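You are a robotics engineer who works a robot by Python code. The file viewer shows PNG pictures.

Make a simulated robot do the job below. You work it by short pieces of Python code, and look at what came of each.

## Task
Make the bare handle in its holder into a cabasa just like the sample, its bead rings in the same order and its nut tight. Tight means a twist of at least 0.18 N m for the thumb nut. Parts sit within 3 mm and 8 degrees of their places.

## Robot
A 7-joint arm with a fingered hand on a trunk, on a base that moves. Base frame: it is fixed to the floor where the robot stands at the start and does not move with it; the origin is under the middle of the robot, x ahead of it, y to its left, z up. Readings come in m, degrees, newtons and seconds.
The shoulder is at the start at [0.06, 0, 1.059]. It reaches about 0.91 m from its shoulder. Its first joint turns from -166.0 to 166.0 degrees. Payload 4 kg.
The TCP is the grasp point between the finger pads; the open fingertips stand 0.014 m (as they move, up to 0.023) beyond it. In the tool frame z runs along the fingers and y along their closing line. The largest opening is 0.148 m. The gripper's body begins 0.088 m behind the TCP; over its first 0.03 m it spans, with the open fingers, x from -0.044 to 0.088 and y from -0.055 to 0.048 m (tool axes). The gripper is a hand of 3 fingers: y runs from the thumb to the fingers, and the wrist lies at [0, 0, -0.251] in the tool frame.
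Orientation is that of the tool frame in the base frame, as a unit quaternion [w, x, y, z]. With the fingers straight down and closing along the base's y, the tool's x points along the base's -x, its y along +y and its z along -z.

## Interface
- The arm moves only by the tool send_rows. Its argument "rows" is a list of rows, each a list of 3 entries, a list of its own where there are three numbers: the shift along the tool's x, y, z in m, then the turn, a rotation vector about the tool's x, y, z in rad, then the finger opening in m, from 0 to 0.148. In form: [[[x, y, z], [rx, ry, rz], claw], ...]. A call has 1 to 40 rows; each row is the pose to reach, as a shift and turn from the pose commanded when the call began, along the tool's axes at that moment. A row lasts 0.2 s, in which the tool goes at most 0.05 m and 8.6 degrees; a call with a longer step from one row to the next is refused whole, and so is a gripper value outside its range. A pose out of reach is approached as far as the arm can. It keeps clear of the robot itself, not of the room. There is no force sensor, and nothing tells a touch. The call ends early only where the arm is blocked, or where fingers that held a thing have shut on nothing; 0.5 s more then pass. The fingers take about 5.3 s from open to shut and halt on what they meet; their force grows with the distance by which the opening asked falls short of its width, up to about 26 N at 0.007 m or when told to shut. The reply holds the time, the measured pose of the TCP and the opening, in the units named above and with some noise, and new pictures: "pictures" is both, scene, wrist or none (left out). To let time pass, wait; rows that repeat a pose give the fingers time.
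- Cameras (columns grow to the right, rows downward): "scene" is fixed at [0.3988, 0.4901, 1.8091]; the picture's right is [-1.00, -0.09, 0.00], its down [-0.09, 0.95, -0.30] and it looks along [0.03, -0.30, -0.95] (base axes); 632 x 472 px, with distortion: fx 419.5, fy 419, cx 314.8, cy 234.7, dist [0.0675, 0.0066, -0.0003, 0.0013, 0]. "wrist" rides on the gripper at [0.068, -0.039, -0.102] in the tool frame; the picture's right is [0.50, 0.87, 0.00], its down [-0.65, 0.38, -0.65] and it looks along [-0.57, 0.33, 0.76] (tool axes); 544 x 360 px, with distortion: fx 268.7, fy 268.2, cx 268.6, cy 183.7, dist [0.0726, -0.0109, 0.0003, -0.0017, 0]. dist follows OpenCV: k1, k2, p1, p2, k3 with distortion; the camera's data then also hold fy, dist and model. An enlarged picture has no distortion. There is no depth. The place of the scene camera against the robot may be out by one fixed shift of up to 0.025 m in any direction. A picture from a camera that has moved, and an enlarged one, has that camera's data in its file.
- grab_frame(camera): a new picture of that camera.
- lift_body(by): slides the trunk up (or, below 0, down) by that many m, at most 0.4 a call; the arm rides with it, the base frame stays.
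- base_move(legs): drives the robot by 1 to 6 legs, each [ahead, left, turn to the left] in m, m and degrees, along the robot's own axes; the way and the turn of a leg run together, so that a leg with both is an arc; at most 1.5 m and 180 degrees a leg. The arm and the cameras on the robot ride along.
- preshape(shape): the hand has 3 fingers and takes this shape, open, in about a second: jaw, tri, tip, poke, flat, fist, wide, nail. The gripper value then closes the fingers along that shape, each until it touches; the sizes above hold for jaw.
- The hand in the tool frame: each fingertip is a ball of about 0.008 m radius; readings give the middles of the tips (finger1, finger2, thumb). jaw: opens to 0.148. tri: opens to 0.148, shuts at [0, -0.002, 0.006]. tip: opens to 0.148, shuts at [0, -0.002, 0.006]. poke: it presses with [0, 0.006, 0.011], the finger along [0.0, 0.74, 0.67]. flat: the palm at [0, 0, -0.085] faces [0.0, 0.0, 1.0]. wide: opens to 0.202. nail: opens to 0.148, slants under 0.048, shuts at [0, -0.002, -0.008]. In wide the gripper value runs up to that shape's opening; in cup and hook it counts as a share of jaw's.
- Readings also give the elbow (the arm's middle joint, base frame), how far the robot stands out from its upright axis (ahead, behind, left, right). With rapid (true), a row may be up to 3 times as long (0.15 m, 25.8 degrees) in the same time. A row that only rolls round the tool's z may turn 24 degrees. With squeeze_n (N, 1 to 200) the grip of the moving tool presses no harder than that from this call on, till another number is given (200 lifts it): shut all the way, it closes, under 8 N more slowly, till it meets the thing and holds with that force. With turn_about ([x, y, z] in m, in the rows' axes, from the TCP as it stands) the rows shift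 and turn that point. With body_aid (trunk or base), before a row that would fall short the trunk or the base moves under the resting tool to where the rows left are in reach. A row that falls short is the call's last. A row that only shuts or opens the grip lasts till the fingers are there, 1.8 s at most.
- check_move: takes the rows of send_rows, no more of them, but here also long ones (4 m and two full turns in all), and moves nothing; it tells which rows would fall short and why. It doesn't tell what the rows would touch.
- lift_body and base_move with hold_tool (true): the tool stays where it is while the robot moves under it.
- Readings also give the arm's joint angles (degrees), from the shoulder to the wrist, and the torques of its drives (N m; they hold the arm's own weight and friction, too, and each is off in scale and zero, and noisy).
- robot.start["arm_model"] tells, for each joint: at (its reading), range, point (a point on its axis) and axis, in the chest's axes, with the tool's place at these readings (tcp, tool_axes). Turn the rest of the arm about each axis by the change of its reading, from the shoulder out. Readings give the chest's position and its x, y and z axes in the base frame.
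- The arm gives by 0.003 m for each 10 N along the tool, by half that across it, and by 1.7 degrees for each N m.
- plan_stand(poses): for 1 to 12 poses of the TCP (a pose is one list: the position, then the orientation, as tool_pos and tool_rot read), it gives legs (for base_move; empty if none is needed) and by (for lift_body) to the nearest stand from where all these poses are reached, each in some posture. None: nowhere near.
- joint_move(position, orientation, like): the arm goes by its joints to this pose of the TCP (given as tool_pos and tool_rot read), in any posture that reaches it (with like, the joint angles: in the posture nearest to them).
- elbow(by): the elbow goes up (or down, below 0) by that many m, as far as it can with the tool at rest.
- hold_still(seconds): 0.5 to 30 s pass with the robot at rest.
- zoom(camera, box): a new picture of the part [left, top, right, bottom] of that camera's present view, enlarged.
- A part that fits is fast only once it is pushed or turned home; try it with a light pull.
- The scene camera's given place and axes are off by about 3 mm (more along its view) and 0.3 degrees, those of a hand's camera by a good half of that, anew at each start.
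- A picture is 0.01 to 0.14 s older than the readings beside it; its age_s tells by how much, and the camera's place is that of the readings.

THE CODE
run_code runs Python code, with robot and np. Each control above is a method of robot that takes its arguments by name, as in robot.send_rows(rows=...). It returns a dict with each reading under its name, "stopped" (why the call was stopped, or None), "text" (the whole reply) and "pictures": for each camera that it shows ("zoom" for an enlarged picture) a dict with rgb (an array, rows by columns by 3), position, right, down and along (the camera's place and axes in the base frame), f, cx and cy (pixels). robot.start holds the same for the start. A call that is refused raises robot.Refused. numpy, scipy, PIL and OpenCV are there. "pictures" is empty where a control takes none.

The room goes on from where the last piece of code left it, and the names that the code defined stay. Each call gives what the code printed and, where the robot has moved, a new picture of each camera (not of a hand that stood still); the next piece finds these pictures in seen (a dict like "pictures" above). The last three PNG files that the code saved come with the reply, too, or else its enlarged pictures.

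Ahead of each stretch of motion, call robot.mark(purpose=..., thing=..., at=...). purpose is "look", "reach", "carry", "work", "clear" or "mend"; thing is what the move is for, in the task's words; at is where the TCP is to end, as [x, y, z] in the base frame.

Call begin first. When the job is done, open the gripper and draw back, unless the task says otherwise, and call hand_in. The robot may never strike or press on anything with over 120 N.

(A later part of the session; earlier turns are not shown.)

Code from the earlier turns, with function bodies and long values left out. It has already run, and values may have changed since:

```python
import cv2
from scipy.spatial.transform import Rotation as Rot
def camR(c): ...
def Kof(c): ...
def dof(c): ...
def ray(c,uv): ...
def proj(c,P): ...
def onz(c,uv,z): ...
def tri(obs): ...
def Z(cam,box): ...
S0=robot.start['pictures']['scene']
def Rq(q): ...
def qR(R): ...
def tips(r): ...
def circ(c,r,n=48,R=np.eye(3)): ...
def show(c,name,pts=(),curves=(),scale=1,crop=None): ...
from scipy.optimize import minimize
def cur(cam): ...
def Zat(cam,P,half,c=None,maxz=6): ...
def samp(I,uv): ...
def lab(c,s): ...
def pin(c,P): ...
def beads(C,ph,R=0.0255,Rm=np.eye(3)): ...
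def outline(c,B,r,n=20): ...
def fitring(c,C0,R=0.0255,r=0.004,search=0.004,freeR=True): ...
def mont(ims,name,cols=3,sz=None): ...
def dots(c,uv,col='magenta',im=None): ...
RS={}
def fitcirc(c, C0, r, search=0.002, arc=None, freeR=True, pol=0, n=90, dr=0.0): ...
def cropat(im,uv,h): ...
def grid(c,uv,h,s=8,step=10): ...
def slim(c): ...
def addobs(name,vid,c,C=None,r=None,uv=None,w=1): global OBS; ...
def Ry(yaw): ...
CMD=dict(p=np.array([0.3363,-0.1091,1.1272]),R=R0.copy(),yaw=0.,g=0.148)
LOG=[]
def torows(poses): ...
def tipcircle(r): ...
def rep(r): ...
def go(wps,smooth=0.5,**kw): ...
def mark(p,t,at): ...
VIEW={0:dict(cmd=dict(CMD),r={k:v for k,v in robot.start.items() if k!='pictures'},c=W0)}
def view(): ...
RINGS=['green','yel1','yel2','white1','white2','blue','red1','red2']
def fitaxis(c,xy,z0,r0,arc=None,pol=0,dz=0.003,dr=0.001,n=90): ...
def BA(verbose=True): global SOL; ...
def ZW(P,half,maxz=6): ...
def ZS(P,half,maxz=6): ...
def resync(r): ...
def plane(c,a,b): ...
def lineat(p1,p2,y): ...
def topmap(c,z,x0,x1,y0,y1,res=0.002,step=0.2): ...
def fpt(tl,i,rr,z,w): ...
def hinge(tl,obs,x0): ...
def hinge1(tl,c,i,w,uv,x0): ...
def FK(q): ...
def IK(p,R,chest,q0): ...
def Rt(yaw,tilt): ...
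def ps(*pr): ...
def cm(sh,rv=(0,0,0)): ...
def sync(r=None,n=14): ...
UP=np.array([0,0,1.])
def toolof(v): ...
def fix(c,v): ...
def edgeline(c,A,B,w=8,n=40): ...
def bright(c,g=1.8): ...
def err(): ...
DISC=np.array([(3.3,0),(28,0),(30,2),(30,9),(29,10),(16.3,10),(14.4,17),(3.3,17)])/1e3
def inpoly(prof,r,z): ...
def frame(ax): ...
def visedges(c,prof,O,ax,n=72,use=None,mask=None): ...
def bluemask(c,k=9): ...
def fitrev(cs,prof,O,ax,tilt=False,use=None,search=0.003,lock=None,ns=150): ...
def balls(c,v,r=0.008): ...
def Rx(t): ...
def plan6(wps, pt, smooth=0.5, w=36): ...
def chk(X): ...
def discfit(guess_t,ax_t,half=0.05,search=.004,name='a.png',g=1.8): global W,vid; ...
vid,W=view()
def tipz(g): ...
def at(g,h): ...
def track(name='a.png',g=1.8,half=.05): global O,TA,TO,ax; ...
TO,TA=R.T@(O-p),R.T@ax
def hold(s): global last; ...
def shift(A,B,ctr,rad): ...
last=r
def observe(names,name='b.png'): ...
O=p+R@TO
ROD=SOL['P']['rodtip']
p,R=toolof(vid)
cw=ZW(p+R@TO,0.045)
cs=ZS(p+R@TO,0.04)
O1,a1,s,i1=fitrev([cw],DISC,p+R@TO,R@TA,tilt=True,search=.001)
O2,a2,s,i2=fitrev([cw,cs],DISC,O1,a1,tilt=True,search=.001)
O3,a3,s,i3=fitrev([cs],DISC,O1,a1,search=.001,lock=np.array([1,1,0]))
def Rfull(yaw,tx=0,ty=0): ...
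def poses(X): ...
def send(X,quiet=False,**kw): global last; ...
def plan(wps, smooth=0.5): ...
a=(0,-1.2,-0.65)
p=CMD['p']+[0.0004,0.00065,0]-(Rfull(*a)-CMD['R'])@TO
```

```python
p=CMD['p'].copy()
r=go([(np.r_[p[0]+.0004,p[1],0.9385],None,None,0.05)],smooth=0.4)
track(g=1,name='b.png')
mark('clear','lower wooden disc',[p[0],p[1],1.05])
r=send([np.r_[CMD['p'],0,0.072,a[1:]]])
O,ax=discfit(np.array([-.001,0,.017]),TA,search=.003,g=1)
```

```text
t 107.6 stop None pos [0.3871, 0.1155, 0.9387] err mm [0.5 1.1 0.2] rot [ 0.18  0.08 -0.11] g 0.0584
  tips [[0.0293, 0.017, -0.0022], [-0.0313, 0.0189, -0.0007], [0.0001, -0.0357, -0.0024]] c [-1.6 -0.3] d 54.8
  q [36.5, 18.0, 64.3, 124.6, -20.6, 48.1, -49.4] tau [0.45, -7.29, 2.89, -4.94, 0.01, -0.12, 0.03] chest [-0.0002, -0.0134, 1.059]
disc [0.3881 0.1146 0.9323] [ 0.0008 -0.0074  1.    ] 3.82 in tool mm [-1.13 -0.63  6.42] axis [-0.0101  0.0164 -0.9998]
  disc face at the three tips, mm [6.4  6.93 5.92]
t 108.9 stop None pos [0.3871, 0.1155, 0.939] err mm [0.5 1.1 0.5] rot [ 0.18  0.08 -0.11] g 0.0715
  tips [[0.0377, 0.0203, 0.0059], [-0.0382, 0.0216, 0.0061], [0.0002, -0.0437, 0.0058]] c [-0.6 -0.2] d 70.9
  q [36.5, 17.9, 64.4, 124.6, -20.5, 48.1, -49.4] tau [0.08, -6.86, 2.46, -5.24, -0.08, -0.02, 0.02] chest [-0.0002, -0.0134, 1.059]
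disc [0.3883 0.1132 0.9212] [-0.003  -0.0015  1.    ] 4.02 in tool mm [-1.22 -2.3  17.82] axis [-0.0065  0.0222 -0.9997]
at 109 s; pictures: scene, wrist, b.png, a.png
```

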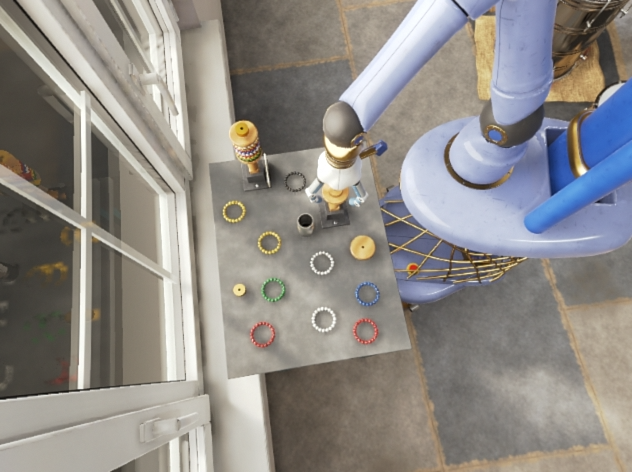

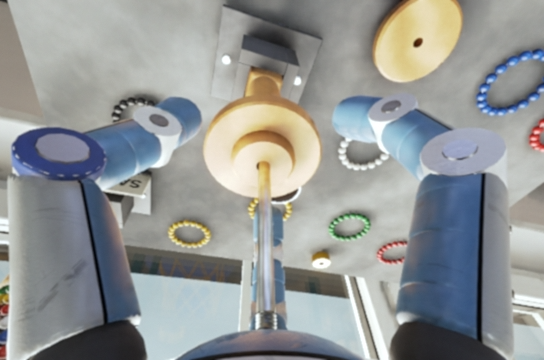

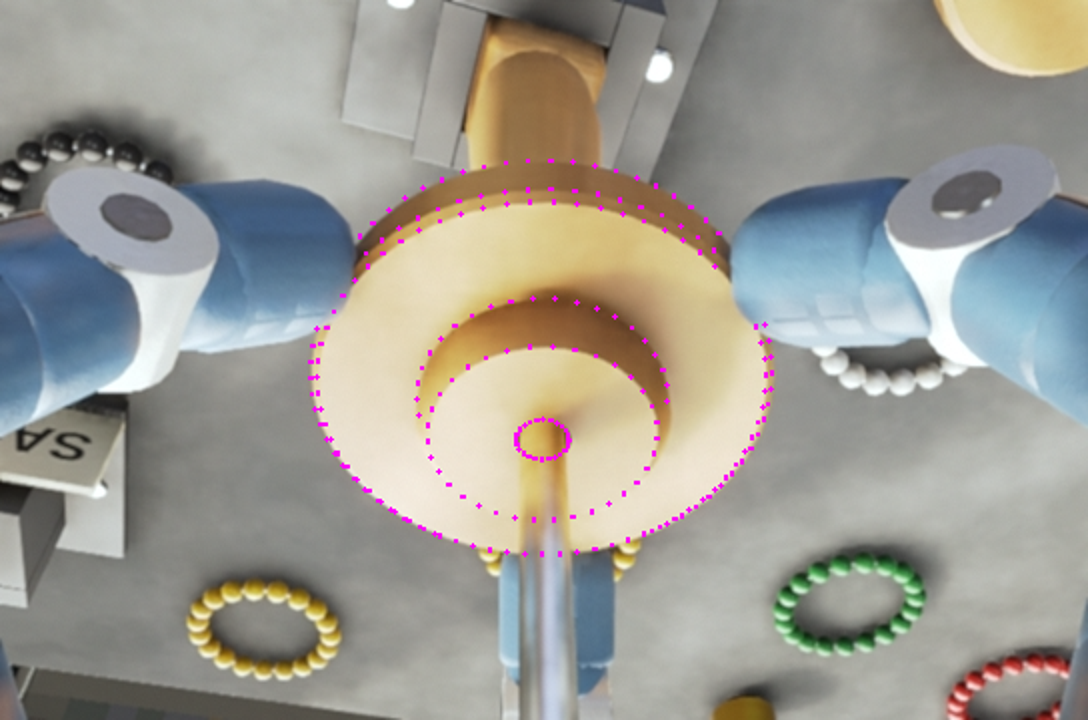

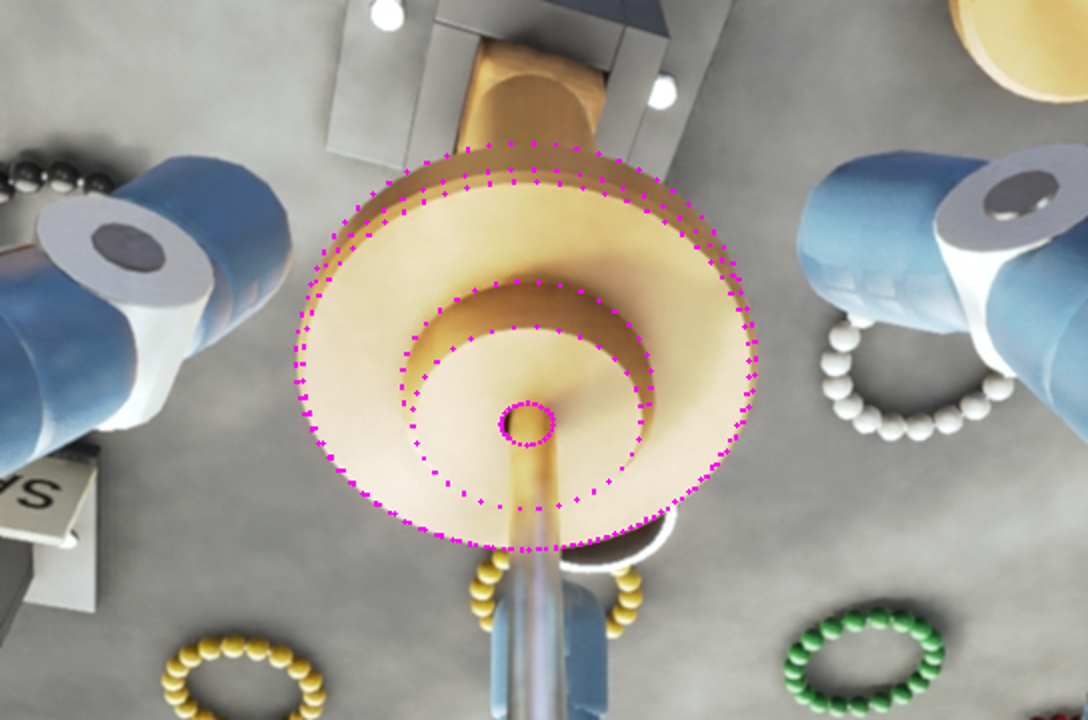

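```python
LOWER=O.copy()
T=SOL['P']['tubetop'];YW=-107
mark('reach','steel cylinder',[T[0],T[1],0.845])
X=plan([(np.r_[ROD[:2],1.045],-60,0.06,0.12),(np.r_[T[:2],1.035],YW,0.056,0.12),(np.r_[T[:2],0.885],YW,0.054,0.14)],0.5)
print(chk(X));r=send(X);print(r['elbow'])
vid,W=view()
```

```text
['every row is in reach']
t 113.7 stop None pos [0.453, 0.168, 0.8839] err mm [ 0.3  1.8 -1.1] rot [ 0.07 -0.09  0.01] g 0.0551
  tips [[0.031, 0.0179, -0.0053], [-0.0298, 0.018, -0.0036], [-0.0005, -0.0349, -0.0049]] c [0.6 0.3] d 54.3
  q [8.5, 33.0, 41.7, 109.6, -29.0, 48.3, 65.6] tau [0.18, -13.27, 3.47, -4.49, -0.04, -0.15, 0.02] chest [-0.0001, -0.0133, 1.059]
[0.2643, -0.0194, 1.3259]
at 114 s; pictures: scene, wrist
```

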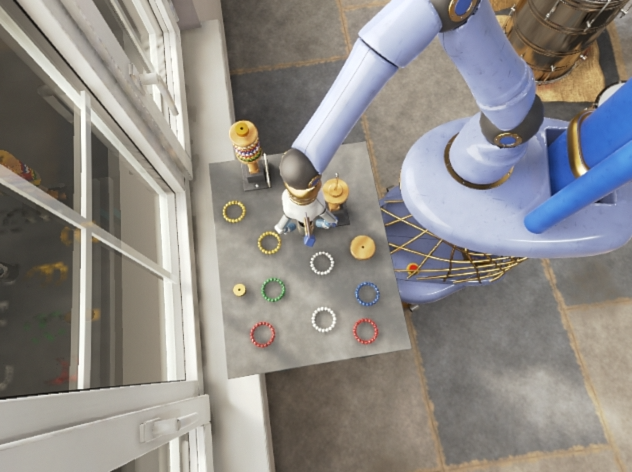

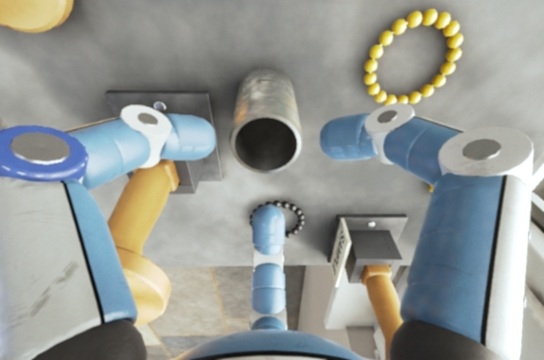

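```python
observe(['tubetop','yel2'])
BA(['H','rodtip','tubetop','ring',('v',vid)]);SF=fix(S0,'S');ROD=SOL['P']['rodtip'];T=SOL['P']['tubetop']
c=ZW(T-.02*UP,0.045);im=None
for nm,z,rr,arc in [('in',T[2],.0165,(0,180)),('outfar',T[2],.0195,(180,80)),('outnear',T[2],.0195,(0,70)),('bot',.80,.0195,(0,70))]:
    b,s,e=fitaxis(c,T,z,rr,arc,dz=.002);print(nm,b,s);im=dots(c,e[::3],im=im)
im.resize((1088,720)).save('a.png')
p,R=toolof(vid);print((p-T)*1e3)
if np.linalg.norm((p-T)[:2])<0.004:
    e=(p-CMD['p'])*0.7
    r=go([(np.r_[T[:2],0.8455]-e,YW,0.05,0.06)],smooth=0.3,quiet=True)
    r=send([np.r_[CMD['p'],YW,0.02]],squeeze_n=8)
```

```text
tubetop [-0.75  2.08  0.  ] 0.01663 6.47
yel2 [-0.7   1.86  0.  ] 0.02494 5.4
H [ 0.92 -0.13 -3.17 -0.29  0.17  0.01] +- [0.5  0.45 0.82 0.06 0.06 0.1 ]
ring [803.85  24.99] +- [0.61 0.05]
('v', 34) [ 0.38  1.34 -1.02  0.04 -0.03  0.  ] +- [0.27 0.36 0.25 0.06 0.06 0.06]
rodtip [ 388.72  114.61 1018.84] +- [0.36 0.38 0.8 ]
tubetop [452.9  167.49 866.43] +- [0.32 0.4  0.76]
cost 45.4 n 204 worst [('disc1', 0, array([ 0.04, -0.2 ])), ('shoulder', 0, array([-0.11,  0.14])), ('nut', 29, array([ 0.07, -0.16]))]
in [0.8663 0.0167] 6.29
outfar [0.866 0.019] 3.54
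outnear [0.8665 0.0189] 2.96
bot [0.802  0.0198] 3.01
[ 0.2241  0.0805 17.5471]
t 116.2 stop None pos [0.4524, 0.1665, 0.8451] err mm [-0.2 -0.1 -1.1] rot [-0.02 -0.16  0.01] g 0.0342
  tips [[0.0227, 0.0133, -0.0081], [-0.0217, 0.0139, -0.0083], [-0.0002, -0.0237, -0.0082]] c [0.3 1.6] d 34.5
  q [5.5, 36.8, 37.9, 110.9, -32.5, 43.2, 68.3] tau [-0.1, -13.34, 3.62, -4.73, -0.05, -0.03, 0.04] chest [-0.0001, -0.0134, 1.0589]
at 116 s; pictures: scene, wrist, b.png, a.png
```

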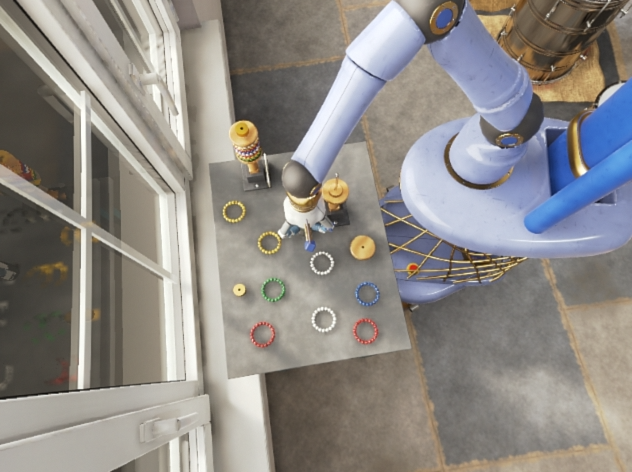

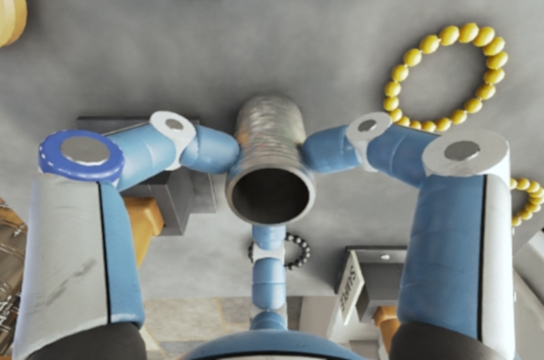

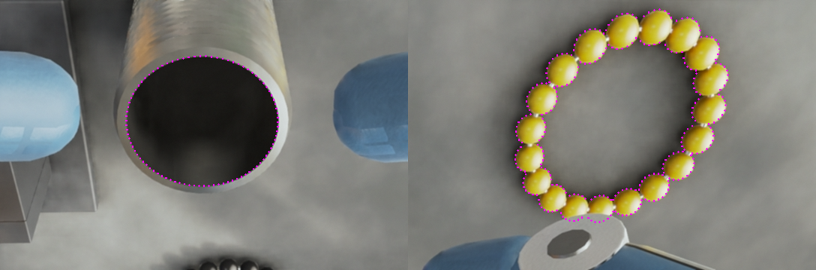

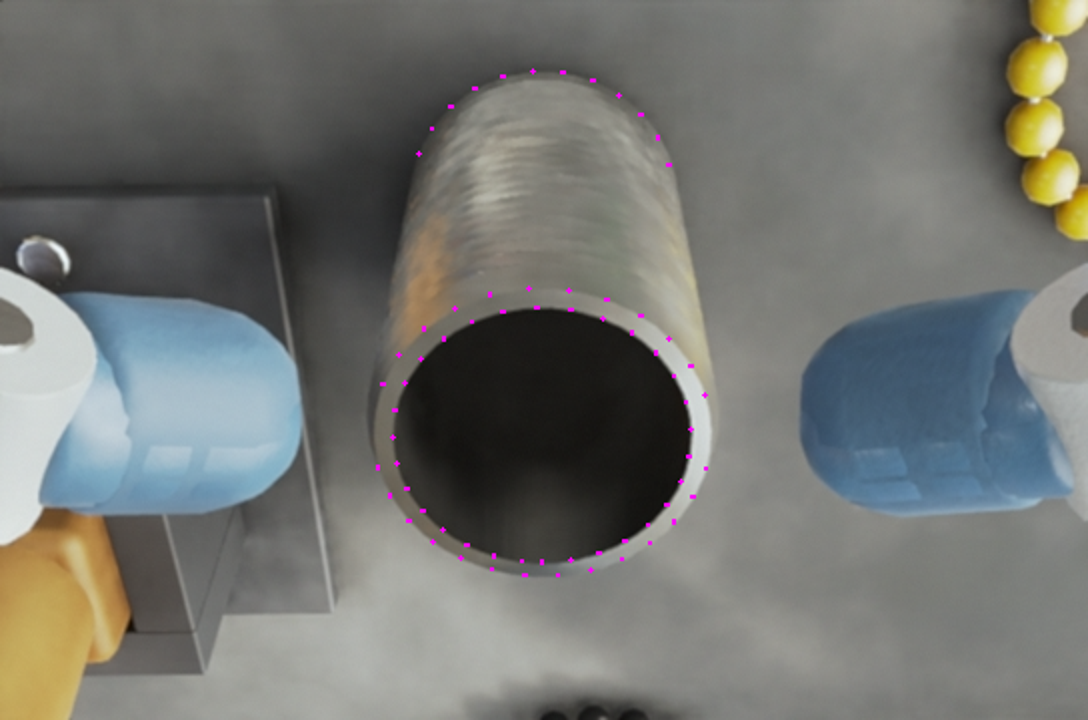

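```python
TUBE=np.array([(16.65,0),(19,0),(20,2),(20,64.3),(19,66.3),(16.65,66.3)])/1e3
def partfit(prof,t,a,zc,half=.045,search=.002,name='a.png',use=None,tilt=True,new=True):
    global vid,W
    if new: vid,W=view()
    p,R=toolof(vid);t=np.array(t,float);a=np.array(a,float)
    c=ZW(p+R@(t+zc*a),half);O,ax,s,ims=fitrev([c],prof,p+R@t,R@a,tilt=tilt,search=search,use=use)
    print('part',O,ax,s,'in tool mm',np.round(R.T@(O-p)*1e3,2),'axis',R.T@ax);ims[0].resize((1088,720)).save(name);return O,ax,R.T@(O-p),R.T@ax
O,ax,t0,a0=partfit(TUBE,[0,.0015,.045],[0,0,-1],.04,use=[1,2,4,5])
mark('carry','steel cylinder',[ROD[0],ROD[1],0.976])
p=CMD['p'].copy()
r=go([(p+0.015*UP,YW,None,0.05)],smooth=0.2)
O,ax,t1,a1=partfit(TUBE,t0,a0,.04,use=[1,2,4,5],name='b.png')
if np.linalg.norm(t1+.0663*a1-t0-.0663*a0)<0.002:
    X=plan([(np.r_[p[:2],1.088],YW,None,0.15),(np.r_[ROD[:2],1.088],YW,None,0.09),(np.r_[ROD[:2]-(CMD['R']@t1)[:2],0.992],YW,None,0.09)],0.5)
    print(chk(X));r=send(X)
    O,ax,t1,a1=partfit(TUBE,t1,a1,.02,half=.055,use=[1,2,4,5])
```

```text
part [0.4546 0.1654 0.8006] [-0.0044  0.0016  1.    ] 4.33 in tool mm [-0.47  2.43 44.7 ] axis [ 0.0025 -0.003  -1.    ]
t 117.4 stop None pos [0.4527, 0.1659, 0.861] err mm [ 0.1 -0.7 -0.2] rot [-0.02 -0.16  0.01] g 0.0341
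  tips [[0.0227, 0.0133, -0.0081], [-0.0217, 0.0139, -0.0083], [-0.0002, -0.0237, -0.0082]] c [0.3 1.6] d 34.5
  q [6.5, 35.1, 39.1, 110.6, -30.8, 45.0, 67.0] tau [0.28, -13.56, 3.72, -4.48, -0.03, -0.05, -0.03] chest [-0.0001, -0.0134, 1.059]
part [0.4551 0.165  0.8165] [-0.0081  0.0044  1.    ] 3.87 in tool mm [-0.42  2.6  44.58] axis [ 0.0038 -0.0073 -1.    ]
['every row is in reach']
t 121.8 stop None pos [0.3851, 0.1175, 0.9914] err mm [-1.3  1.7 -0.6] rot [-0.09 -0.07  0.01] g 0.034
  tips [[0.0216, 0.0142, -0.008], [-0.0211, 0.0143, -0.0074], [-0.0002, -0.0237, -0.0082]] c [0.2 1.3] d 34.0
  q [25.2, 6.8, 49.7, 119.2, -6.2, 56.5, 44.7] tau [0.22, -7.12, 1.43, -5.72, 0.03, -0.14, -0.03] chest [-0.0002, -0.0134, 1.0584]
part [0.3873 0.1165 0.9468] [0.0061 0.0001 1.    ] 4.3 in tool mm [-0.32  2.17 44.61] axis [ 0.0027  0.0071 -1.    ]
at 122 s; pictures: scene, wrist, b.png, a.png
```

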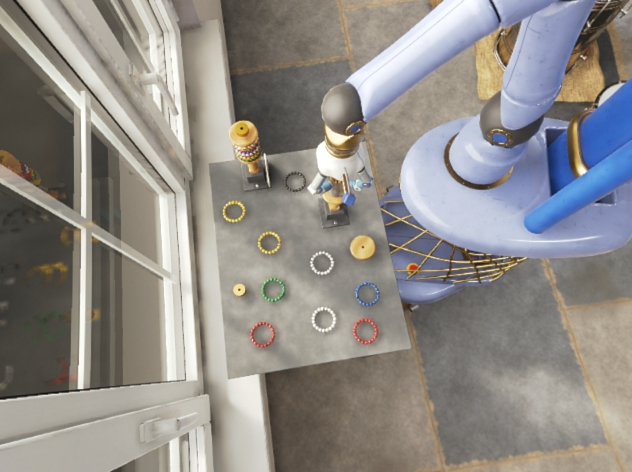

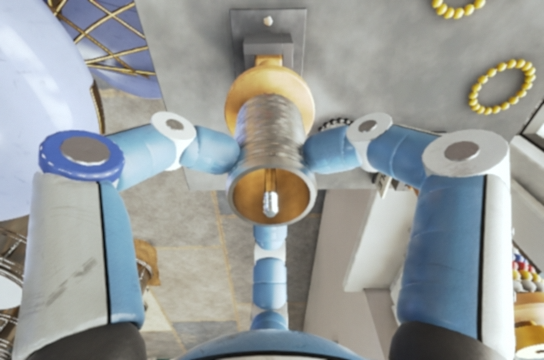

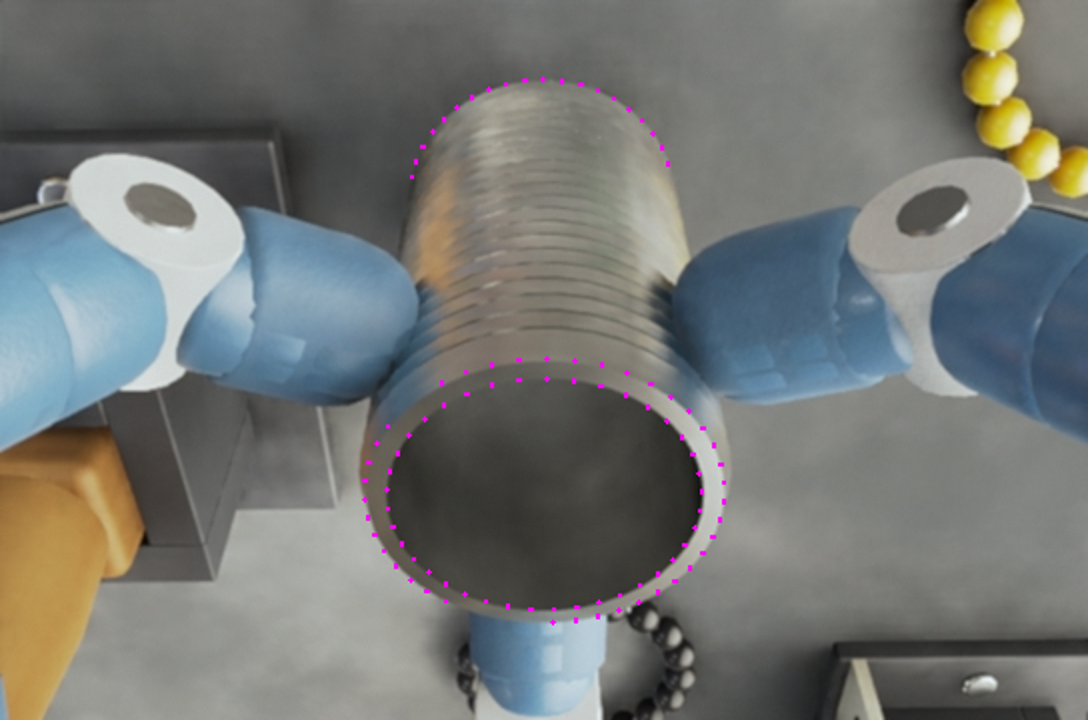

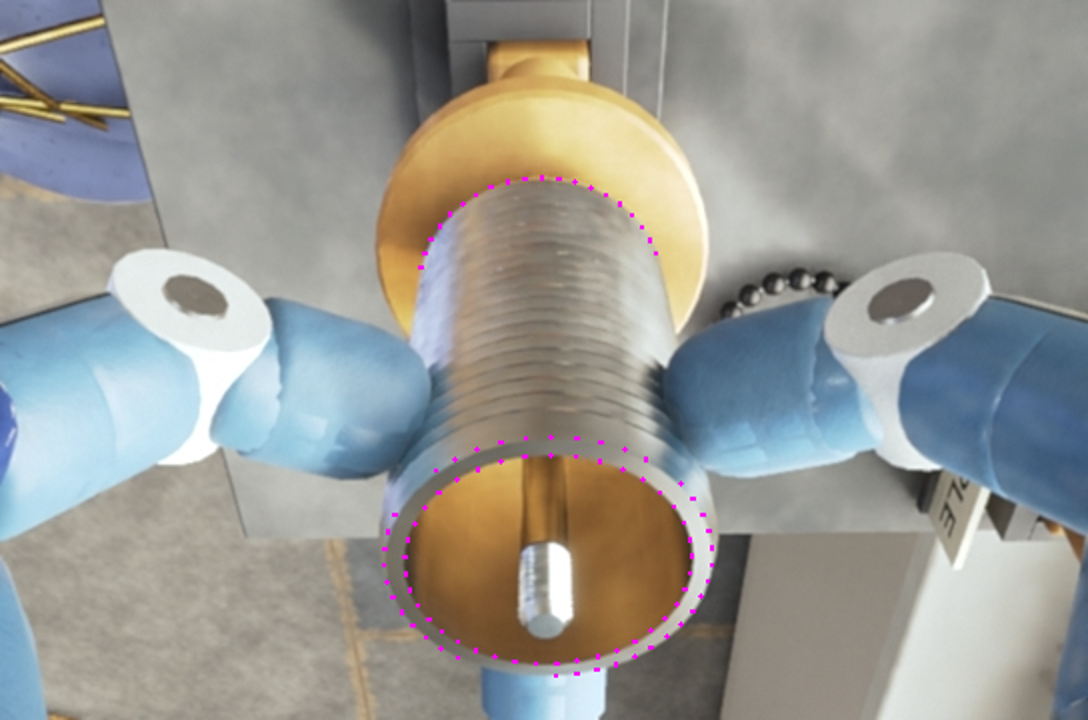

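```python
c=ZW(np.r_[ROD[:2],.925],0.04);OD,aD,s,ims=fitrev([c],DISC,np.r_[ROD[:2],.9207],UP,use=[2,3,4],search=.002);print(OD,s,(O-OD)*1e3)
OD2,aD,s,_=fitrev([c],DISC,np.r_[ROD[:2],.9207],UP,use=[2,3,4],search=.002,lock=np.array([1,1,0]));print(OD2,s,(O-OD2)*1e3)
rw=ZW(ROD,0.01);C,rr,s,e=fitcirc(rw,ROD,0.002,0.002,dr=.0002);print(C,rr,s,ROD)
mont([ims[0],dots(rw,e)],'a.png',2)
```

```text
[0.3882 0.1137 0.9214] 2.92 [-0.9781  2.7625 25.3245]
[0.3883 0.1135 0.9207] 2.83 [-1.0755  2.9883 26.0698]
[0.388  0.1131 1.0188] 0.002026568346486235 4.671053886413574 [0.3887 0.1146 1.0188]
at 122 s; pictures: a.png
```

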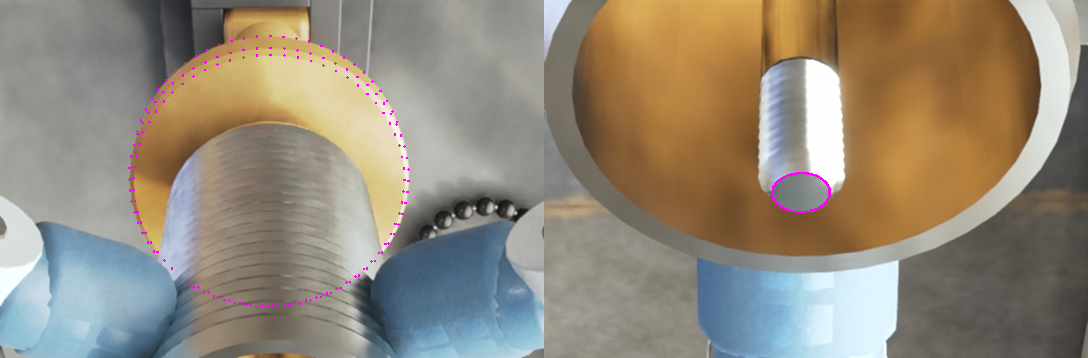

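```python
VIEW[vid].update(sc=1.5,sr=.3);addobs('rodtip',vid,rw,C)
d=np.r_[(OD-O)[:2],-0.0065]
r=go([(CMD['p']+d,YW,None,0.015)],smooth=0.2)
O,ax,t1,a1=partfit(TUBE,t1,a1,.02,half=.055,use=[1,2,4,5],search=.001)
c=ZW(np.r_[ROD[:2],.925],0.04);OD,aD,s,ims=fitrev([c],DISC,np.r_[ROD[:2],.921],UP,use=[2,3,4],search=.002,lock=np.array([1,1,0]));print(OD,s,(O-OD)*1e3)
if np.linalg.norm((O-OD)[:2])<0.0018:
    r=go([(CMD['p']+np.r_[0.5*(OD-O)[:2],0.9305-O[2]],YW,None,0.012)],smooth=0.3)
    O,ax,t2,a2=partfit(TUBE,t1,a1,.02,half=.055,use=[1,2,4,5],search=.002)
```

```text
t 123.1 stop None pos [0.388, 0.1128, 0.9835] err mm [ 0.7 -0.2 -2. ] rot [ 0.07 -0.09  0.01] g 0.034
  tips [[0.0216, 0.0142, -0.008], [-0.0211, 0.0143, -0.0074], [-0.0002, -0.0237, -0.0082]] c [0.2 1.3] d 34.0
  q [25.4, 7.4, 49.2, 119.9, -6.8, 55.4, 44.5] tau [0.33, -7.05, 1.43, -6.34, 0.01, 0.05, -0.03] chest [-0.0001, -0.0134, 1.0584]
part [0.3897 0.1118 0.9391] [ 0.0069 -0.0035  1.    ] 4.45 in tool mm [-0.3   2.18 44.69] axis [ 0.0009  0.0077 -1.    ]
[0.3892 0.1136 0.921 ] 2.82 [ 0.5097 -1.8971 18.0962]
at 123 s; pictures: scene, wrist, a.png
```

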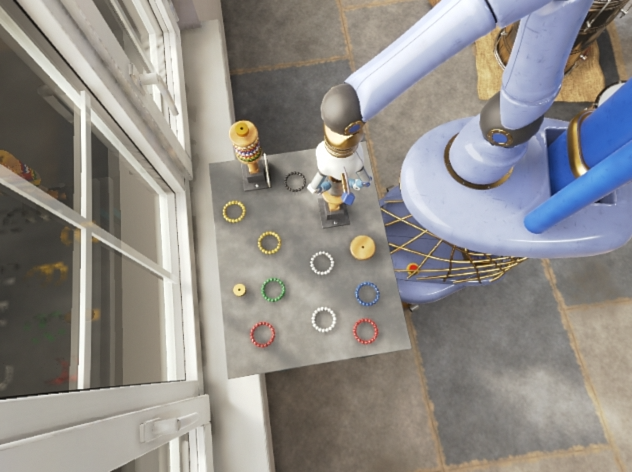

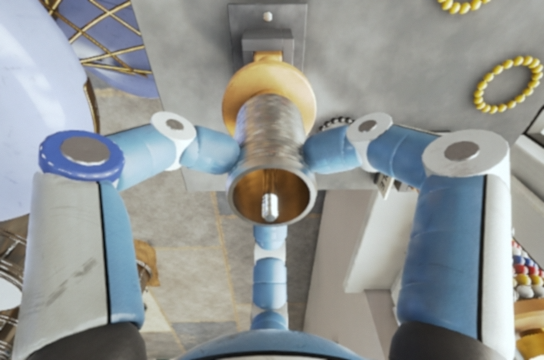

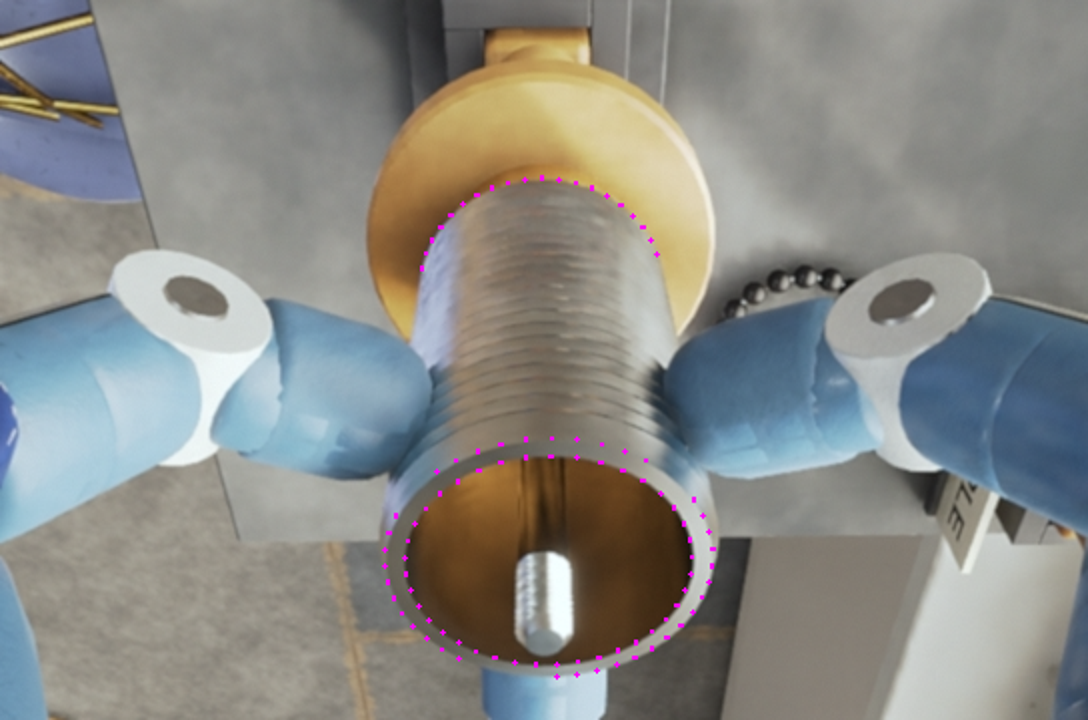

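```python
p=CMD['p']+[-0.0003,0.0011,0]
r=go([(p-0.001*UP,YW,None,0.006),(p-0.0098*UP,YW,None,0.012)],smooth=0.2)
O,ax,t2,a2=partfit(TUBE,t1,a1,.02,half=.055,use=[1,2,4,5],search=.002)
c=ZW(np.r_[ROD[:2],.925],0.04);OD,aD,s,ims=fitrev([c],DISC,np.r_[ROD[:2],.921],UP,use=[2,3,4],search=.002);print(OD,s,(O-OD)*1e3)
```

```text
t 124.5 stop None pos [0.3863, 0.1138, 0.9747] err mm [-0.7 -0.3 -1. ] rot [ 0.07 -0.09  0.01] g 0.034
  tips [[0.0216, 0.0142, -0.008], [-0.0211, 0.0143, -0.0074], [-0.0002, -0.0237, -0.0082]] c [0.2 1.3] d 34.0
  q [24.6, 8.5, 49.0, 120.6, -7.9, 53.9, 45.8] tau [0.25, -7.34, 1.39, -5.76, 0.03, 0.03, 0.01] chest [-0.0001, -0.0134, 1.0584]
part [0.3884 0.1117 0.9301] [0.0076 0.0099 0.9999] 4.27 in tool mm [-1.44  2.46 44.92] axis [ 0.0146  0.0052 -0.9999]
[0.3882 0.1129 0.9198] 2.8 [ 0.1297 -1.2083 10.2888]
at 125 s; pictures: scene, wrist, a.png
```

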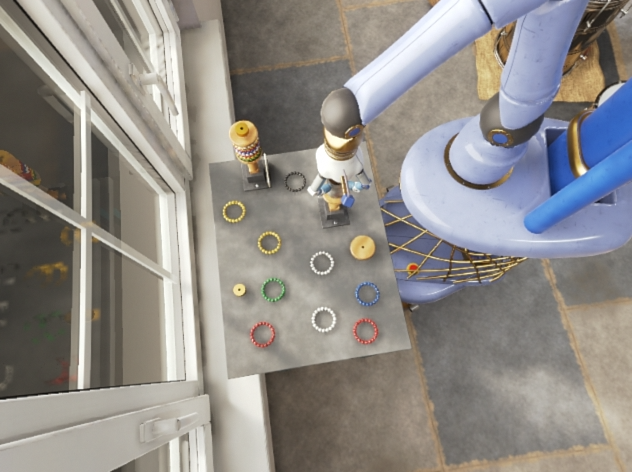

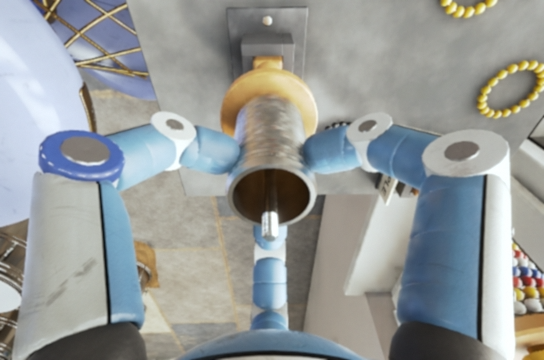

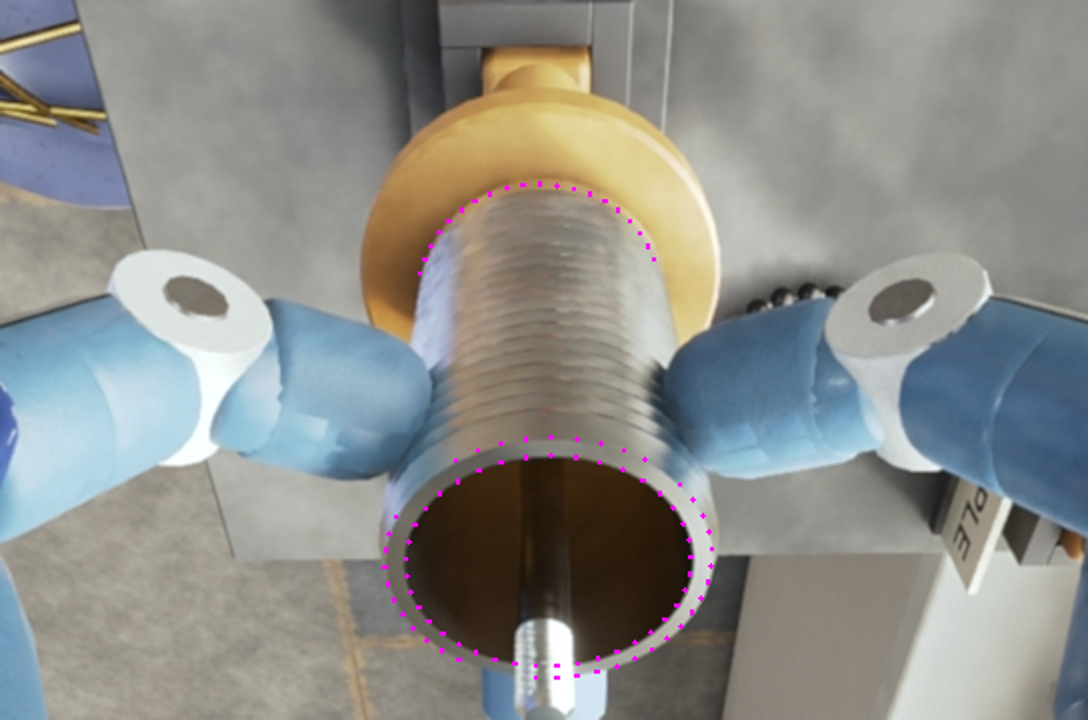

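```python
mark('clear','steel cylinder',[ROD[0],ROD[1],1.035])
p=CMD['p'].copy()
r=send([np.r_[p,YW,0.046]],quiet=True)
G=SOL['P']['green'];EM=np.array([0,0.0004,-0.0008])
mark('reach','green bead ring',[G[0],G[1],0.80])
X=plan([(np.r_[p[:2],1.04],YW,0.054,0.12),(np.r_[p[:2]+0.45*(G-p)[:2],1.025],YW,0.057,0.2),(np.r_[G[:2],0.88]-EM,YW,0.057,0.2),(np.r_[G[:2],0.822]-EM,YW,0.057,0.12)],0.5)
print(chk(X));r=send(X);print(r['elbow'])
vid,W=view();observe(['green'])
BA(['H','rodtip','green','ring',('v',vid)]);SF=fix(S0,'S');ROD=SOL['P']['rodtip'];print((toolof(vid)[0]-SOL['P']['green'])*1e3)
cs=ZS(ROD-.05*UP,0.07);O,ax,s,ims=fitrev([cs],TUBE,np.r_[ROD[:2],.9305],UP,use=[4,5],lock=np.array([1,1,0]),search=.002);print(O,s);ims[0].resize((1264,944)).save('a.png')
```

```text
['every row is in reach']
t 129.6 stop None pos [0.5169, 0.3236, 0.8211] err mm [-0.3 -0.6 -1.7] rot [-0.12 -0.23  0.01] g 0.056
  tips [[0.0325, 0.0181, -0.0036], [-0.0328, 0.0177, -0.0033], [0.0002, -0.0361, -0.0022]] c [-0.   0.8] d 57.7
  q [-15.3, 57.8, 36.7, 74.7, -36.3, 59.0, 74.7] tau [0.38, -19.19, 4.41, -4.67, -0.05, -0.1, 0.02] chest [-0.0024, -0.0124, 1.0599]
[0.3401, 0.0858, 1.2127]
green [-0.45 -1.13  0.  ] 0.02503 4.5
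H [ 1.35 -0.35 -3.12 -0.29  0.14  0.  ] +- [0.39 0.4  0.72 0.06 0.05 0.08]
ring [803.84  24.98] +- [0.61 0.03]
('v', 40) [-0.11 -0.48 -1.61 -0.02 -0.17  0.04] +- [0.26 0.26 0.25 0.07 0.06 0.06]
green [516.64 324.27 803.85] +- [0.37 0.38 0.6 ]
rodtip [ 388.09  114.17 1019.1 ] +- [0.23 0.26 0.7 ]
cost 54.8 n 233 worst [('tubetop', 'S', array([-0.11,  0.28])), ('disc1', 'S', array([ 0.21, -0.04])), ('disc1', 0, array([ 0.02, -0.19]))]
[ 0.4468 -0.5651 17.3445]
[0.3887 0.1134 0.9305] 3.25
at 130 s; pictures: scene, wrist, b.png, a.png
```

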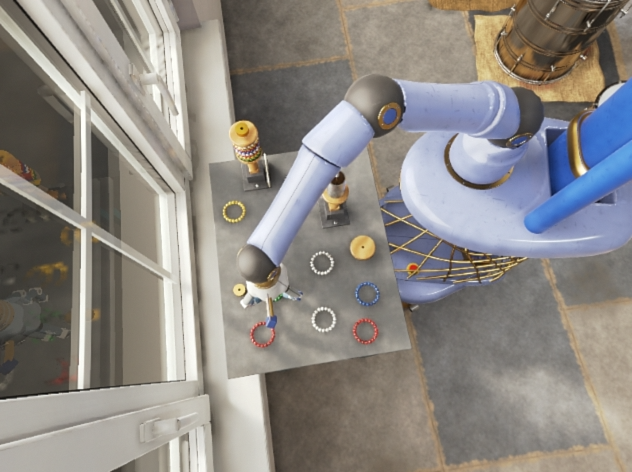

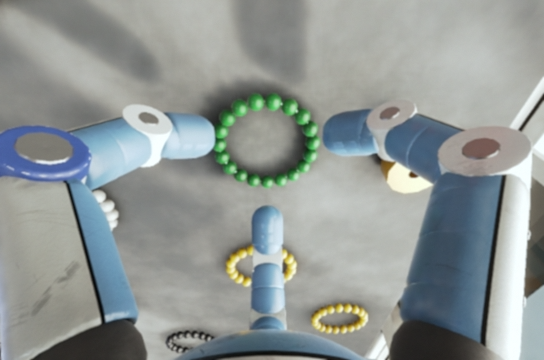

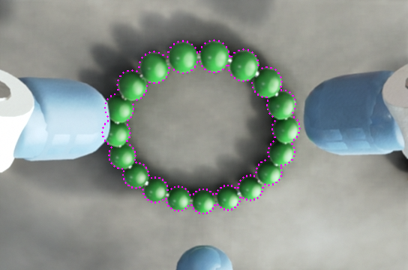

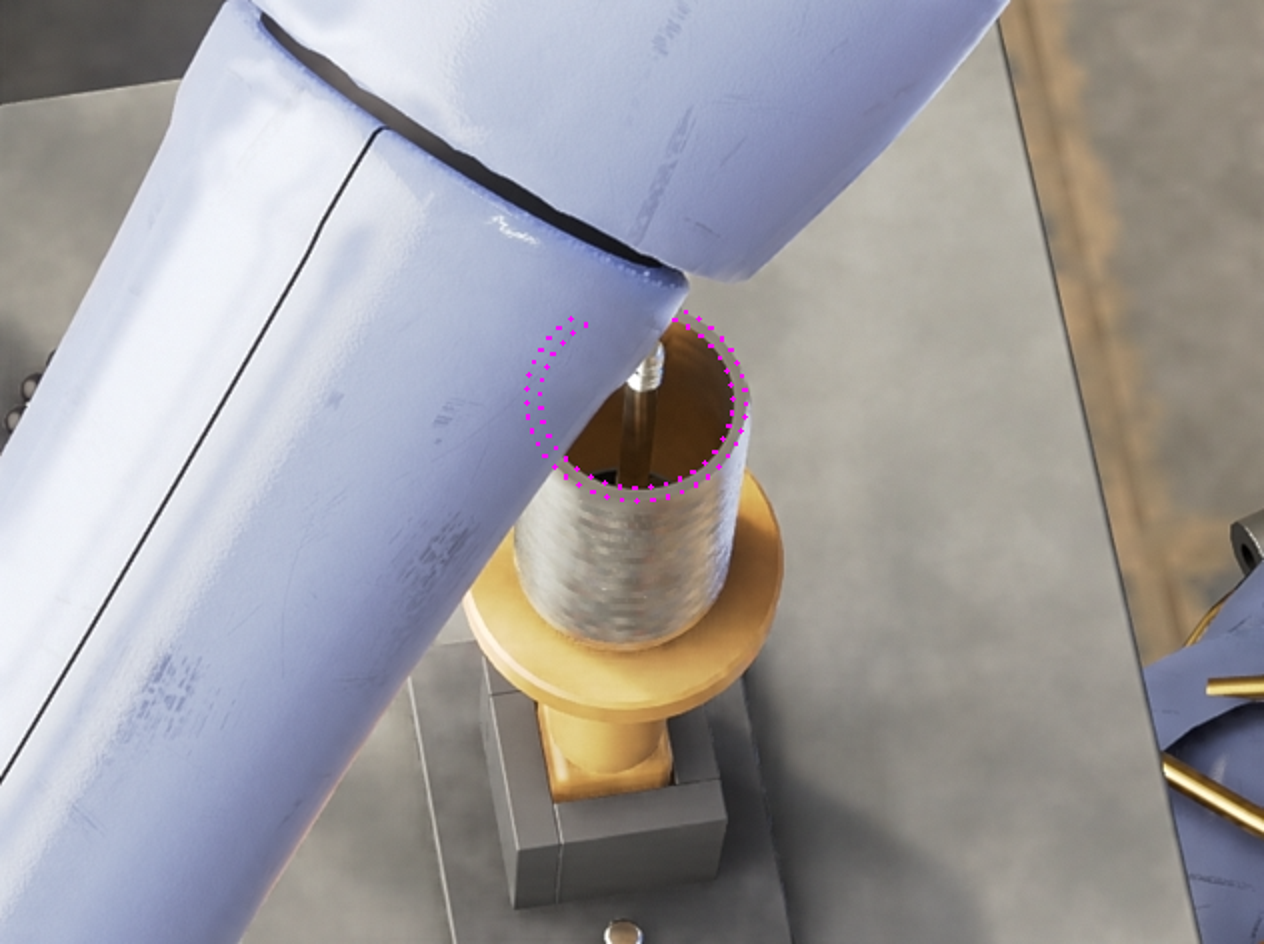

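```python
def ringpose(c,C,ph,ax=UP,search=.002,R=0.025,r=0.004,occ=None,ns=120):
    C=np.array(C,float);px=c['f']/np.linalg.norm(C-c['position']);rng=np.random.default_rng(0)
    def geo(p):
        Rm=cv2.Rodrigues(np.array([-ax[1]+p[4]/25,ax[0]+p[5]/25,0]))[0];return C+p[:3]/1e3,Rm,beads(C+p[:3]/1e3,ph+p[3]/25,R,Rm)
    def okof(p):
        uv,nn,ok=outline(c,geo(p)[2],r)
        if occ is not None:
            for t in occ: ok&=np.linalg.norm(uv-pin(c,t),axis=2)>0.0095*c['f']/np.linalg.norm(t-c['position'])
        return ok
    def sc(p,I,dl,ok):
        uv,nn,_=outline(c,geo(p)[2],r);return -np.sqrt(np.linalg.norm(samp(I,uv[ok]+dl*nn[ok])-samp(I,uv[ok]-dl*nn[ok]),axis=1)).mean()
    best=np.zeros(6)
    for it,s in enumerate((px*.0008,px*.0004,0.9)):
        I=lab(c,s);ok=okof(best);st=[best]
        if it==0: st=sorted(list(rng.uniform(-1,1,(ns,6))*([search*1e3]*3+[2,1,1]))+st,key=lambda p:sc(p,I,s*1.1,ok))[:3]
        m=min((minimize(sc,p,args=(I,s*1.1,ok),method='Nelder-Mead',options=dict(initial_simplex=np.r_[[p],p+.7*np.eye(6)],xatol=.02,fatol=2e-4)) for p in st),key=lambda m:m.fun);best=m.x
    Cc,Rm,B=geo(best);uv,nn,_=outline(c,B,r)
    return Cc,ph+best[3]/25,Rm[:,2],round(-m.fun,2),dots(c,uv[okof(best)])
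HR={}
def heldring(k,t=None,search=.002,name='a.png',new=True):
    global vid,W
    if new: vid,W=view()
    p,R=toolof(vid);h=HR.get(k,dict(ph=RS[k][2]-0.008,ta=np.array([0,0,-1.]),yaw=CMD['yaw']));t=h['t'] if t is None else np.array(t,float)
    c=ZW(p+R@t,0.04);tp=p+np.array(last['fingertips'])@R.T
    C,ph,ax,s,im=ringpose(c,p+R@t,h['ph']+np.radians(CMD['yaw']-h['yaw']),R@h['ta'],search,occ=tp)
    HR[k]=dict(t=R.T@(C-p),ph=ph,ta=R.T@ax,yaw=CMD['yaw'],C=C,im=im,s=s)
    d=tp-C;hz=d@ax
    print(k,C,'ph',round(ph,3),'ax',ax,s,'in tool',np.round(HR[k]['t']*1e3,2),'tips above',np.round(hz*1e3,1),'radial',np.round(np.linalg.norm(d-hz[:,None]*ax,axis=1)*1e3,1))
    if name: im.resize((1088,720)).save(name)
    return C
G=SOL['P']['green'];e=(toolof(vid)[0]-CMD['p']+EM)/2
def rz(G,z,g): return np.r_[np.r_[G[:2],0.80+z]-e,CMD['yaw'],g]
X=[rz(G,*x) for x in ((.016,.057),(.011,.057),(.0075,.057),(.0045,.054),(.002,.051),(0,.047))]
r=send(X,squeeze_n=5);heldring('green',CMD['R'].T@(G-CMD['p']-e),name='c.png')
r=send([rz(G,-.0005,.02)]);heldring('green',name='b.png')
r=send([rz(G,z,.02) for z in (.003,.008,.013)]);heldring('green')
```

```text
t 130.9 stop None pos [0.518, 0.3243, 0.8031] err mm [ 1.3 -0.   1.9] rot [ 0.04 -0.25  0.01] g 0.0535
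  tips [[0.029, 0.0154, -0.0049], [-0.0291, 0.017, -0.0051], [-0.0001, -0.0339, -0.0053]] c [-0.5 -0.4] d 51.0
  q [-15.9, 59.4, 35.7, 74.8, -36.8, 57.1, 75.0] tau [0.26, -14.57, 2.49, -3.48, -0.18, 0.04, -0.03] chest [-0.0028, -0.0126, 1.0601]
green [0.5181 0.3247 0.8031] ph 0.003 ax [-0.0003 -0.0002  1.    ] 4.36 in tool [ 0.48  0.19 -0.06] tips above [5.  5.  5.2] radial [32.3 34.  34.1]
t 131.3 stop None pos [0.5181, 0.3243, 0.8031] err mm [ 1.4 -0.   2.4] rot [ 0.04 -0.25  0.01] g 0.0535
  tips [[0.029, 0.0154, -0.0049], [-0.0291, 0.017, -0.0051], [-0.0001, -0.0339, -0.0053]] c [-0.5 -0.4] d 51.0
  q [-15.9, 59.4, 35.7, 74.8, -36.8, 57.1, 75.0] tau [0.44, -15.21, 2.97, -3.25, -0.2, 0.02, 0.01] chest [-0.0028, -0.0126, 1.0599]
green [0.5181 0.3246 0.8031] ph 0.004 ax [-0.0031  0.0036  1.    ] 4.21 in tool [ 0.37  0.16 -0.06] tips above [5.  4.8 5.3] radial [32.4 34.  34.1]
t 132.3 stop None pos [0.5162, 0.3241, 0.8127] err mm [-0.5 -0.2 -1.5] rot [-0.02 -0.16  0.01] g 0.0517
  tips [[0.0269, 0.0154, -0.0054], [-0.0277, 0.0158, -0.0049], [-0.0004, -0.0324, -0.0051]] c [-0.5 -0.6] d 47.5
  q [-15.8, 58.5, 36.0, 74.7, -36.2, 58.0, 74.7] tau [0.09, -18.28, 4.56, -5.39, -0.03, -0.02, 0.0] chest [-0.0024, -0.0124, 1.0599]
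green [0.5166 0.3239 0.8092] ph 0.025 ax [-0.0204 -0.0069  0.9998] 4.47 in tool [0.28 0.01 3.64] tips above [8.5 8.6 9.2] radial [30.9 32.1 32.3]
at 132 s; pictures: scene, wrist, c.png, b.png, a.png
```

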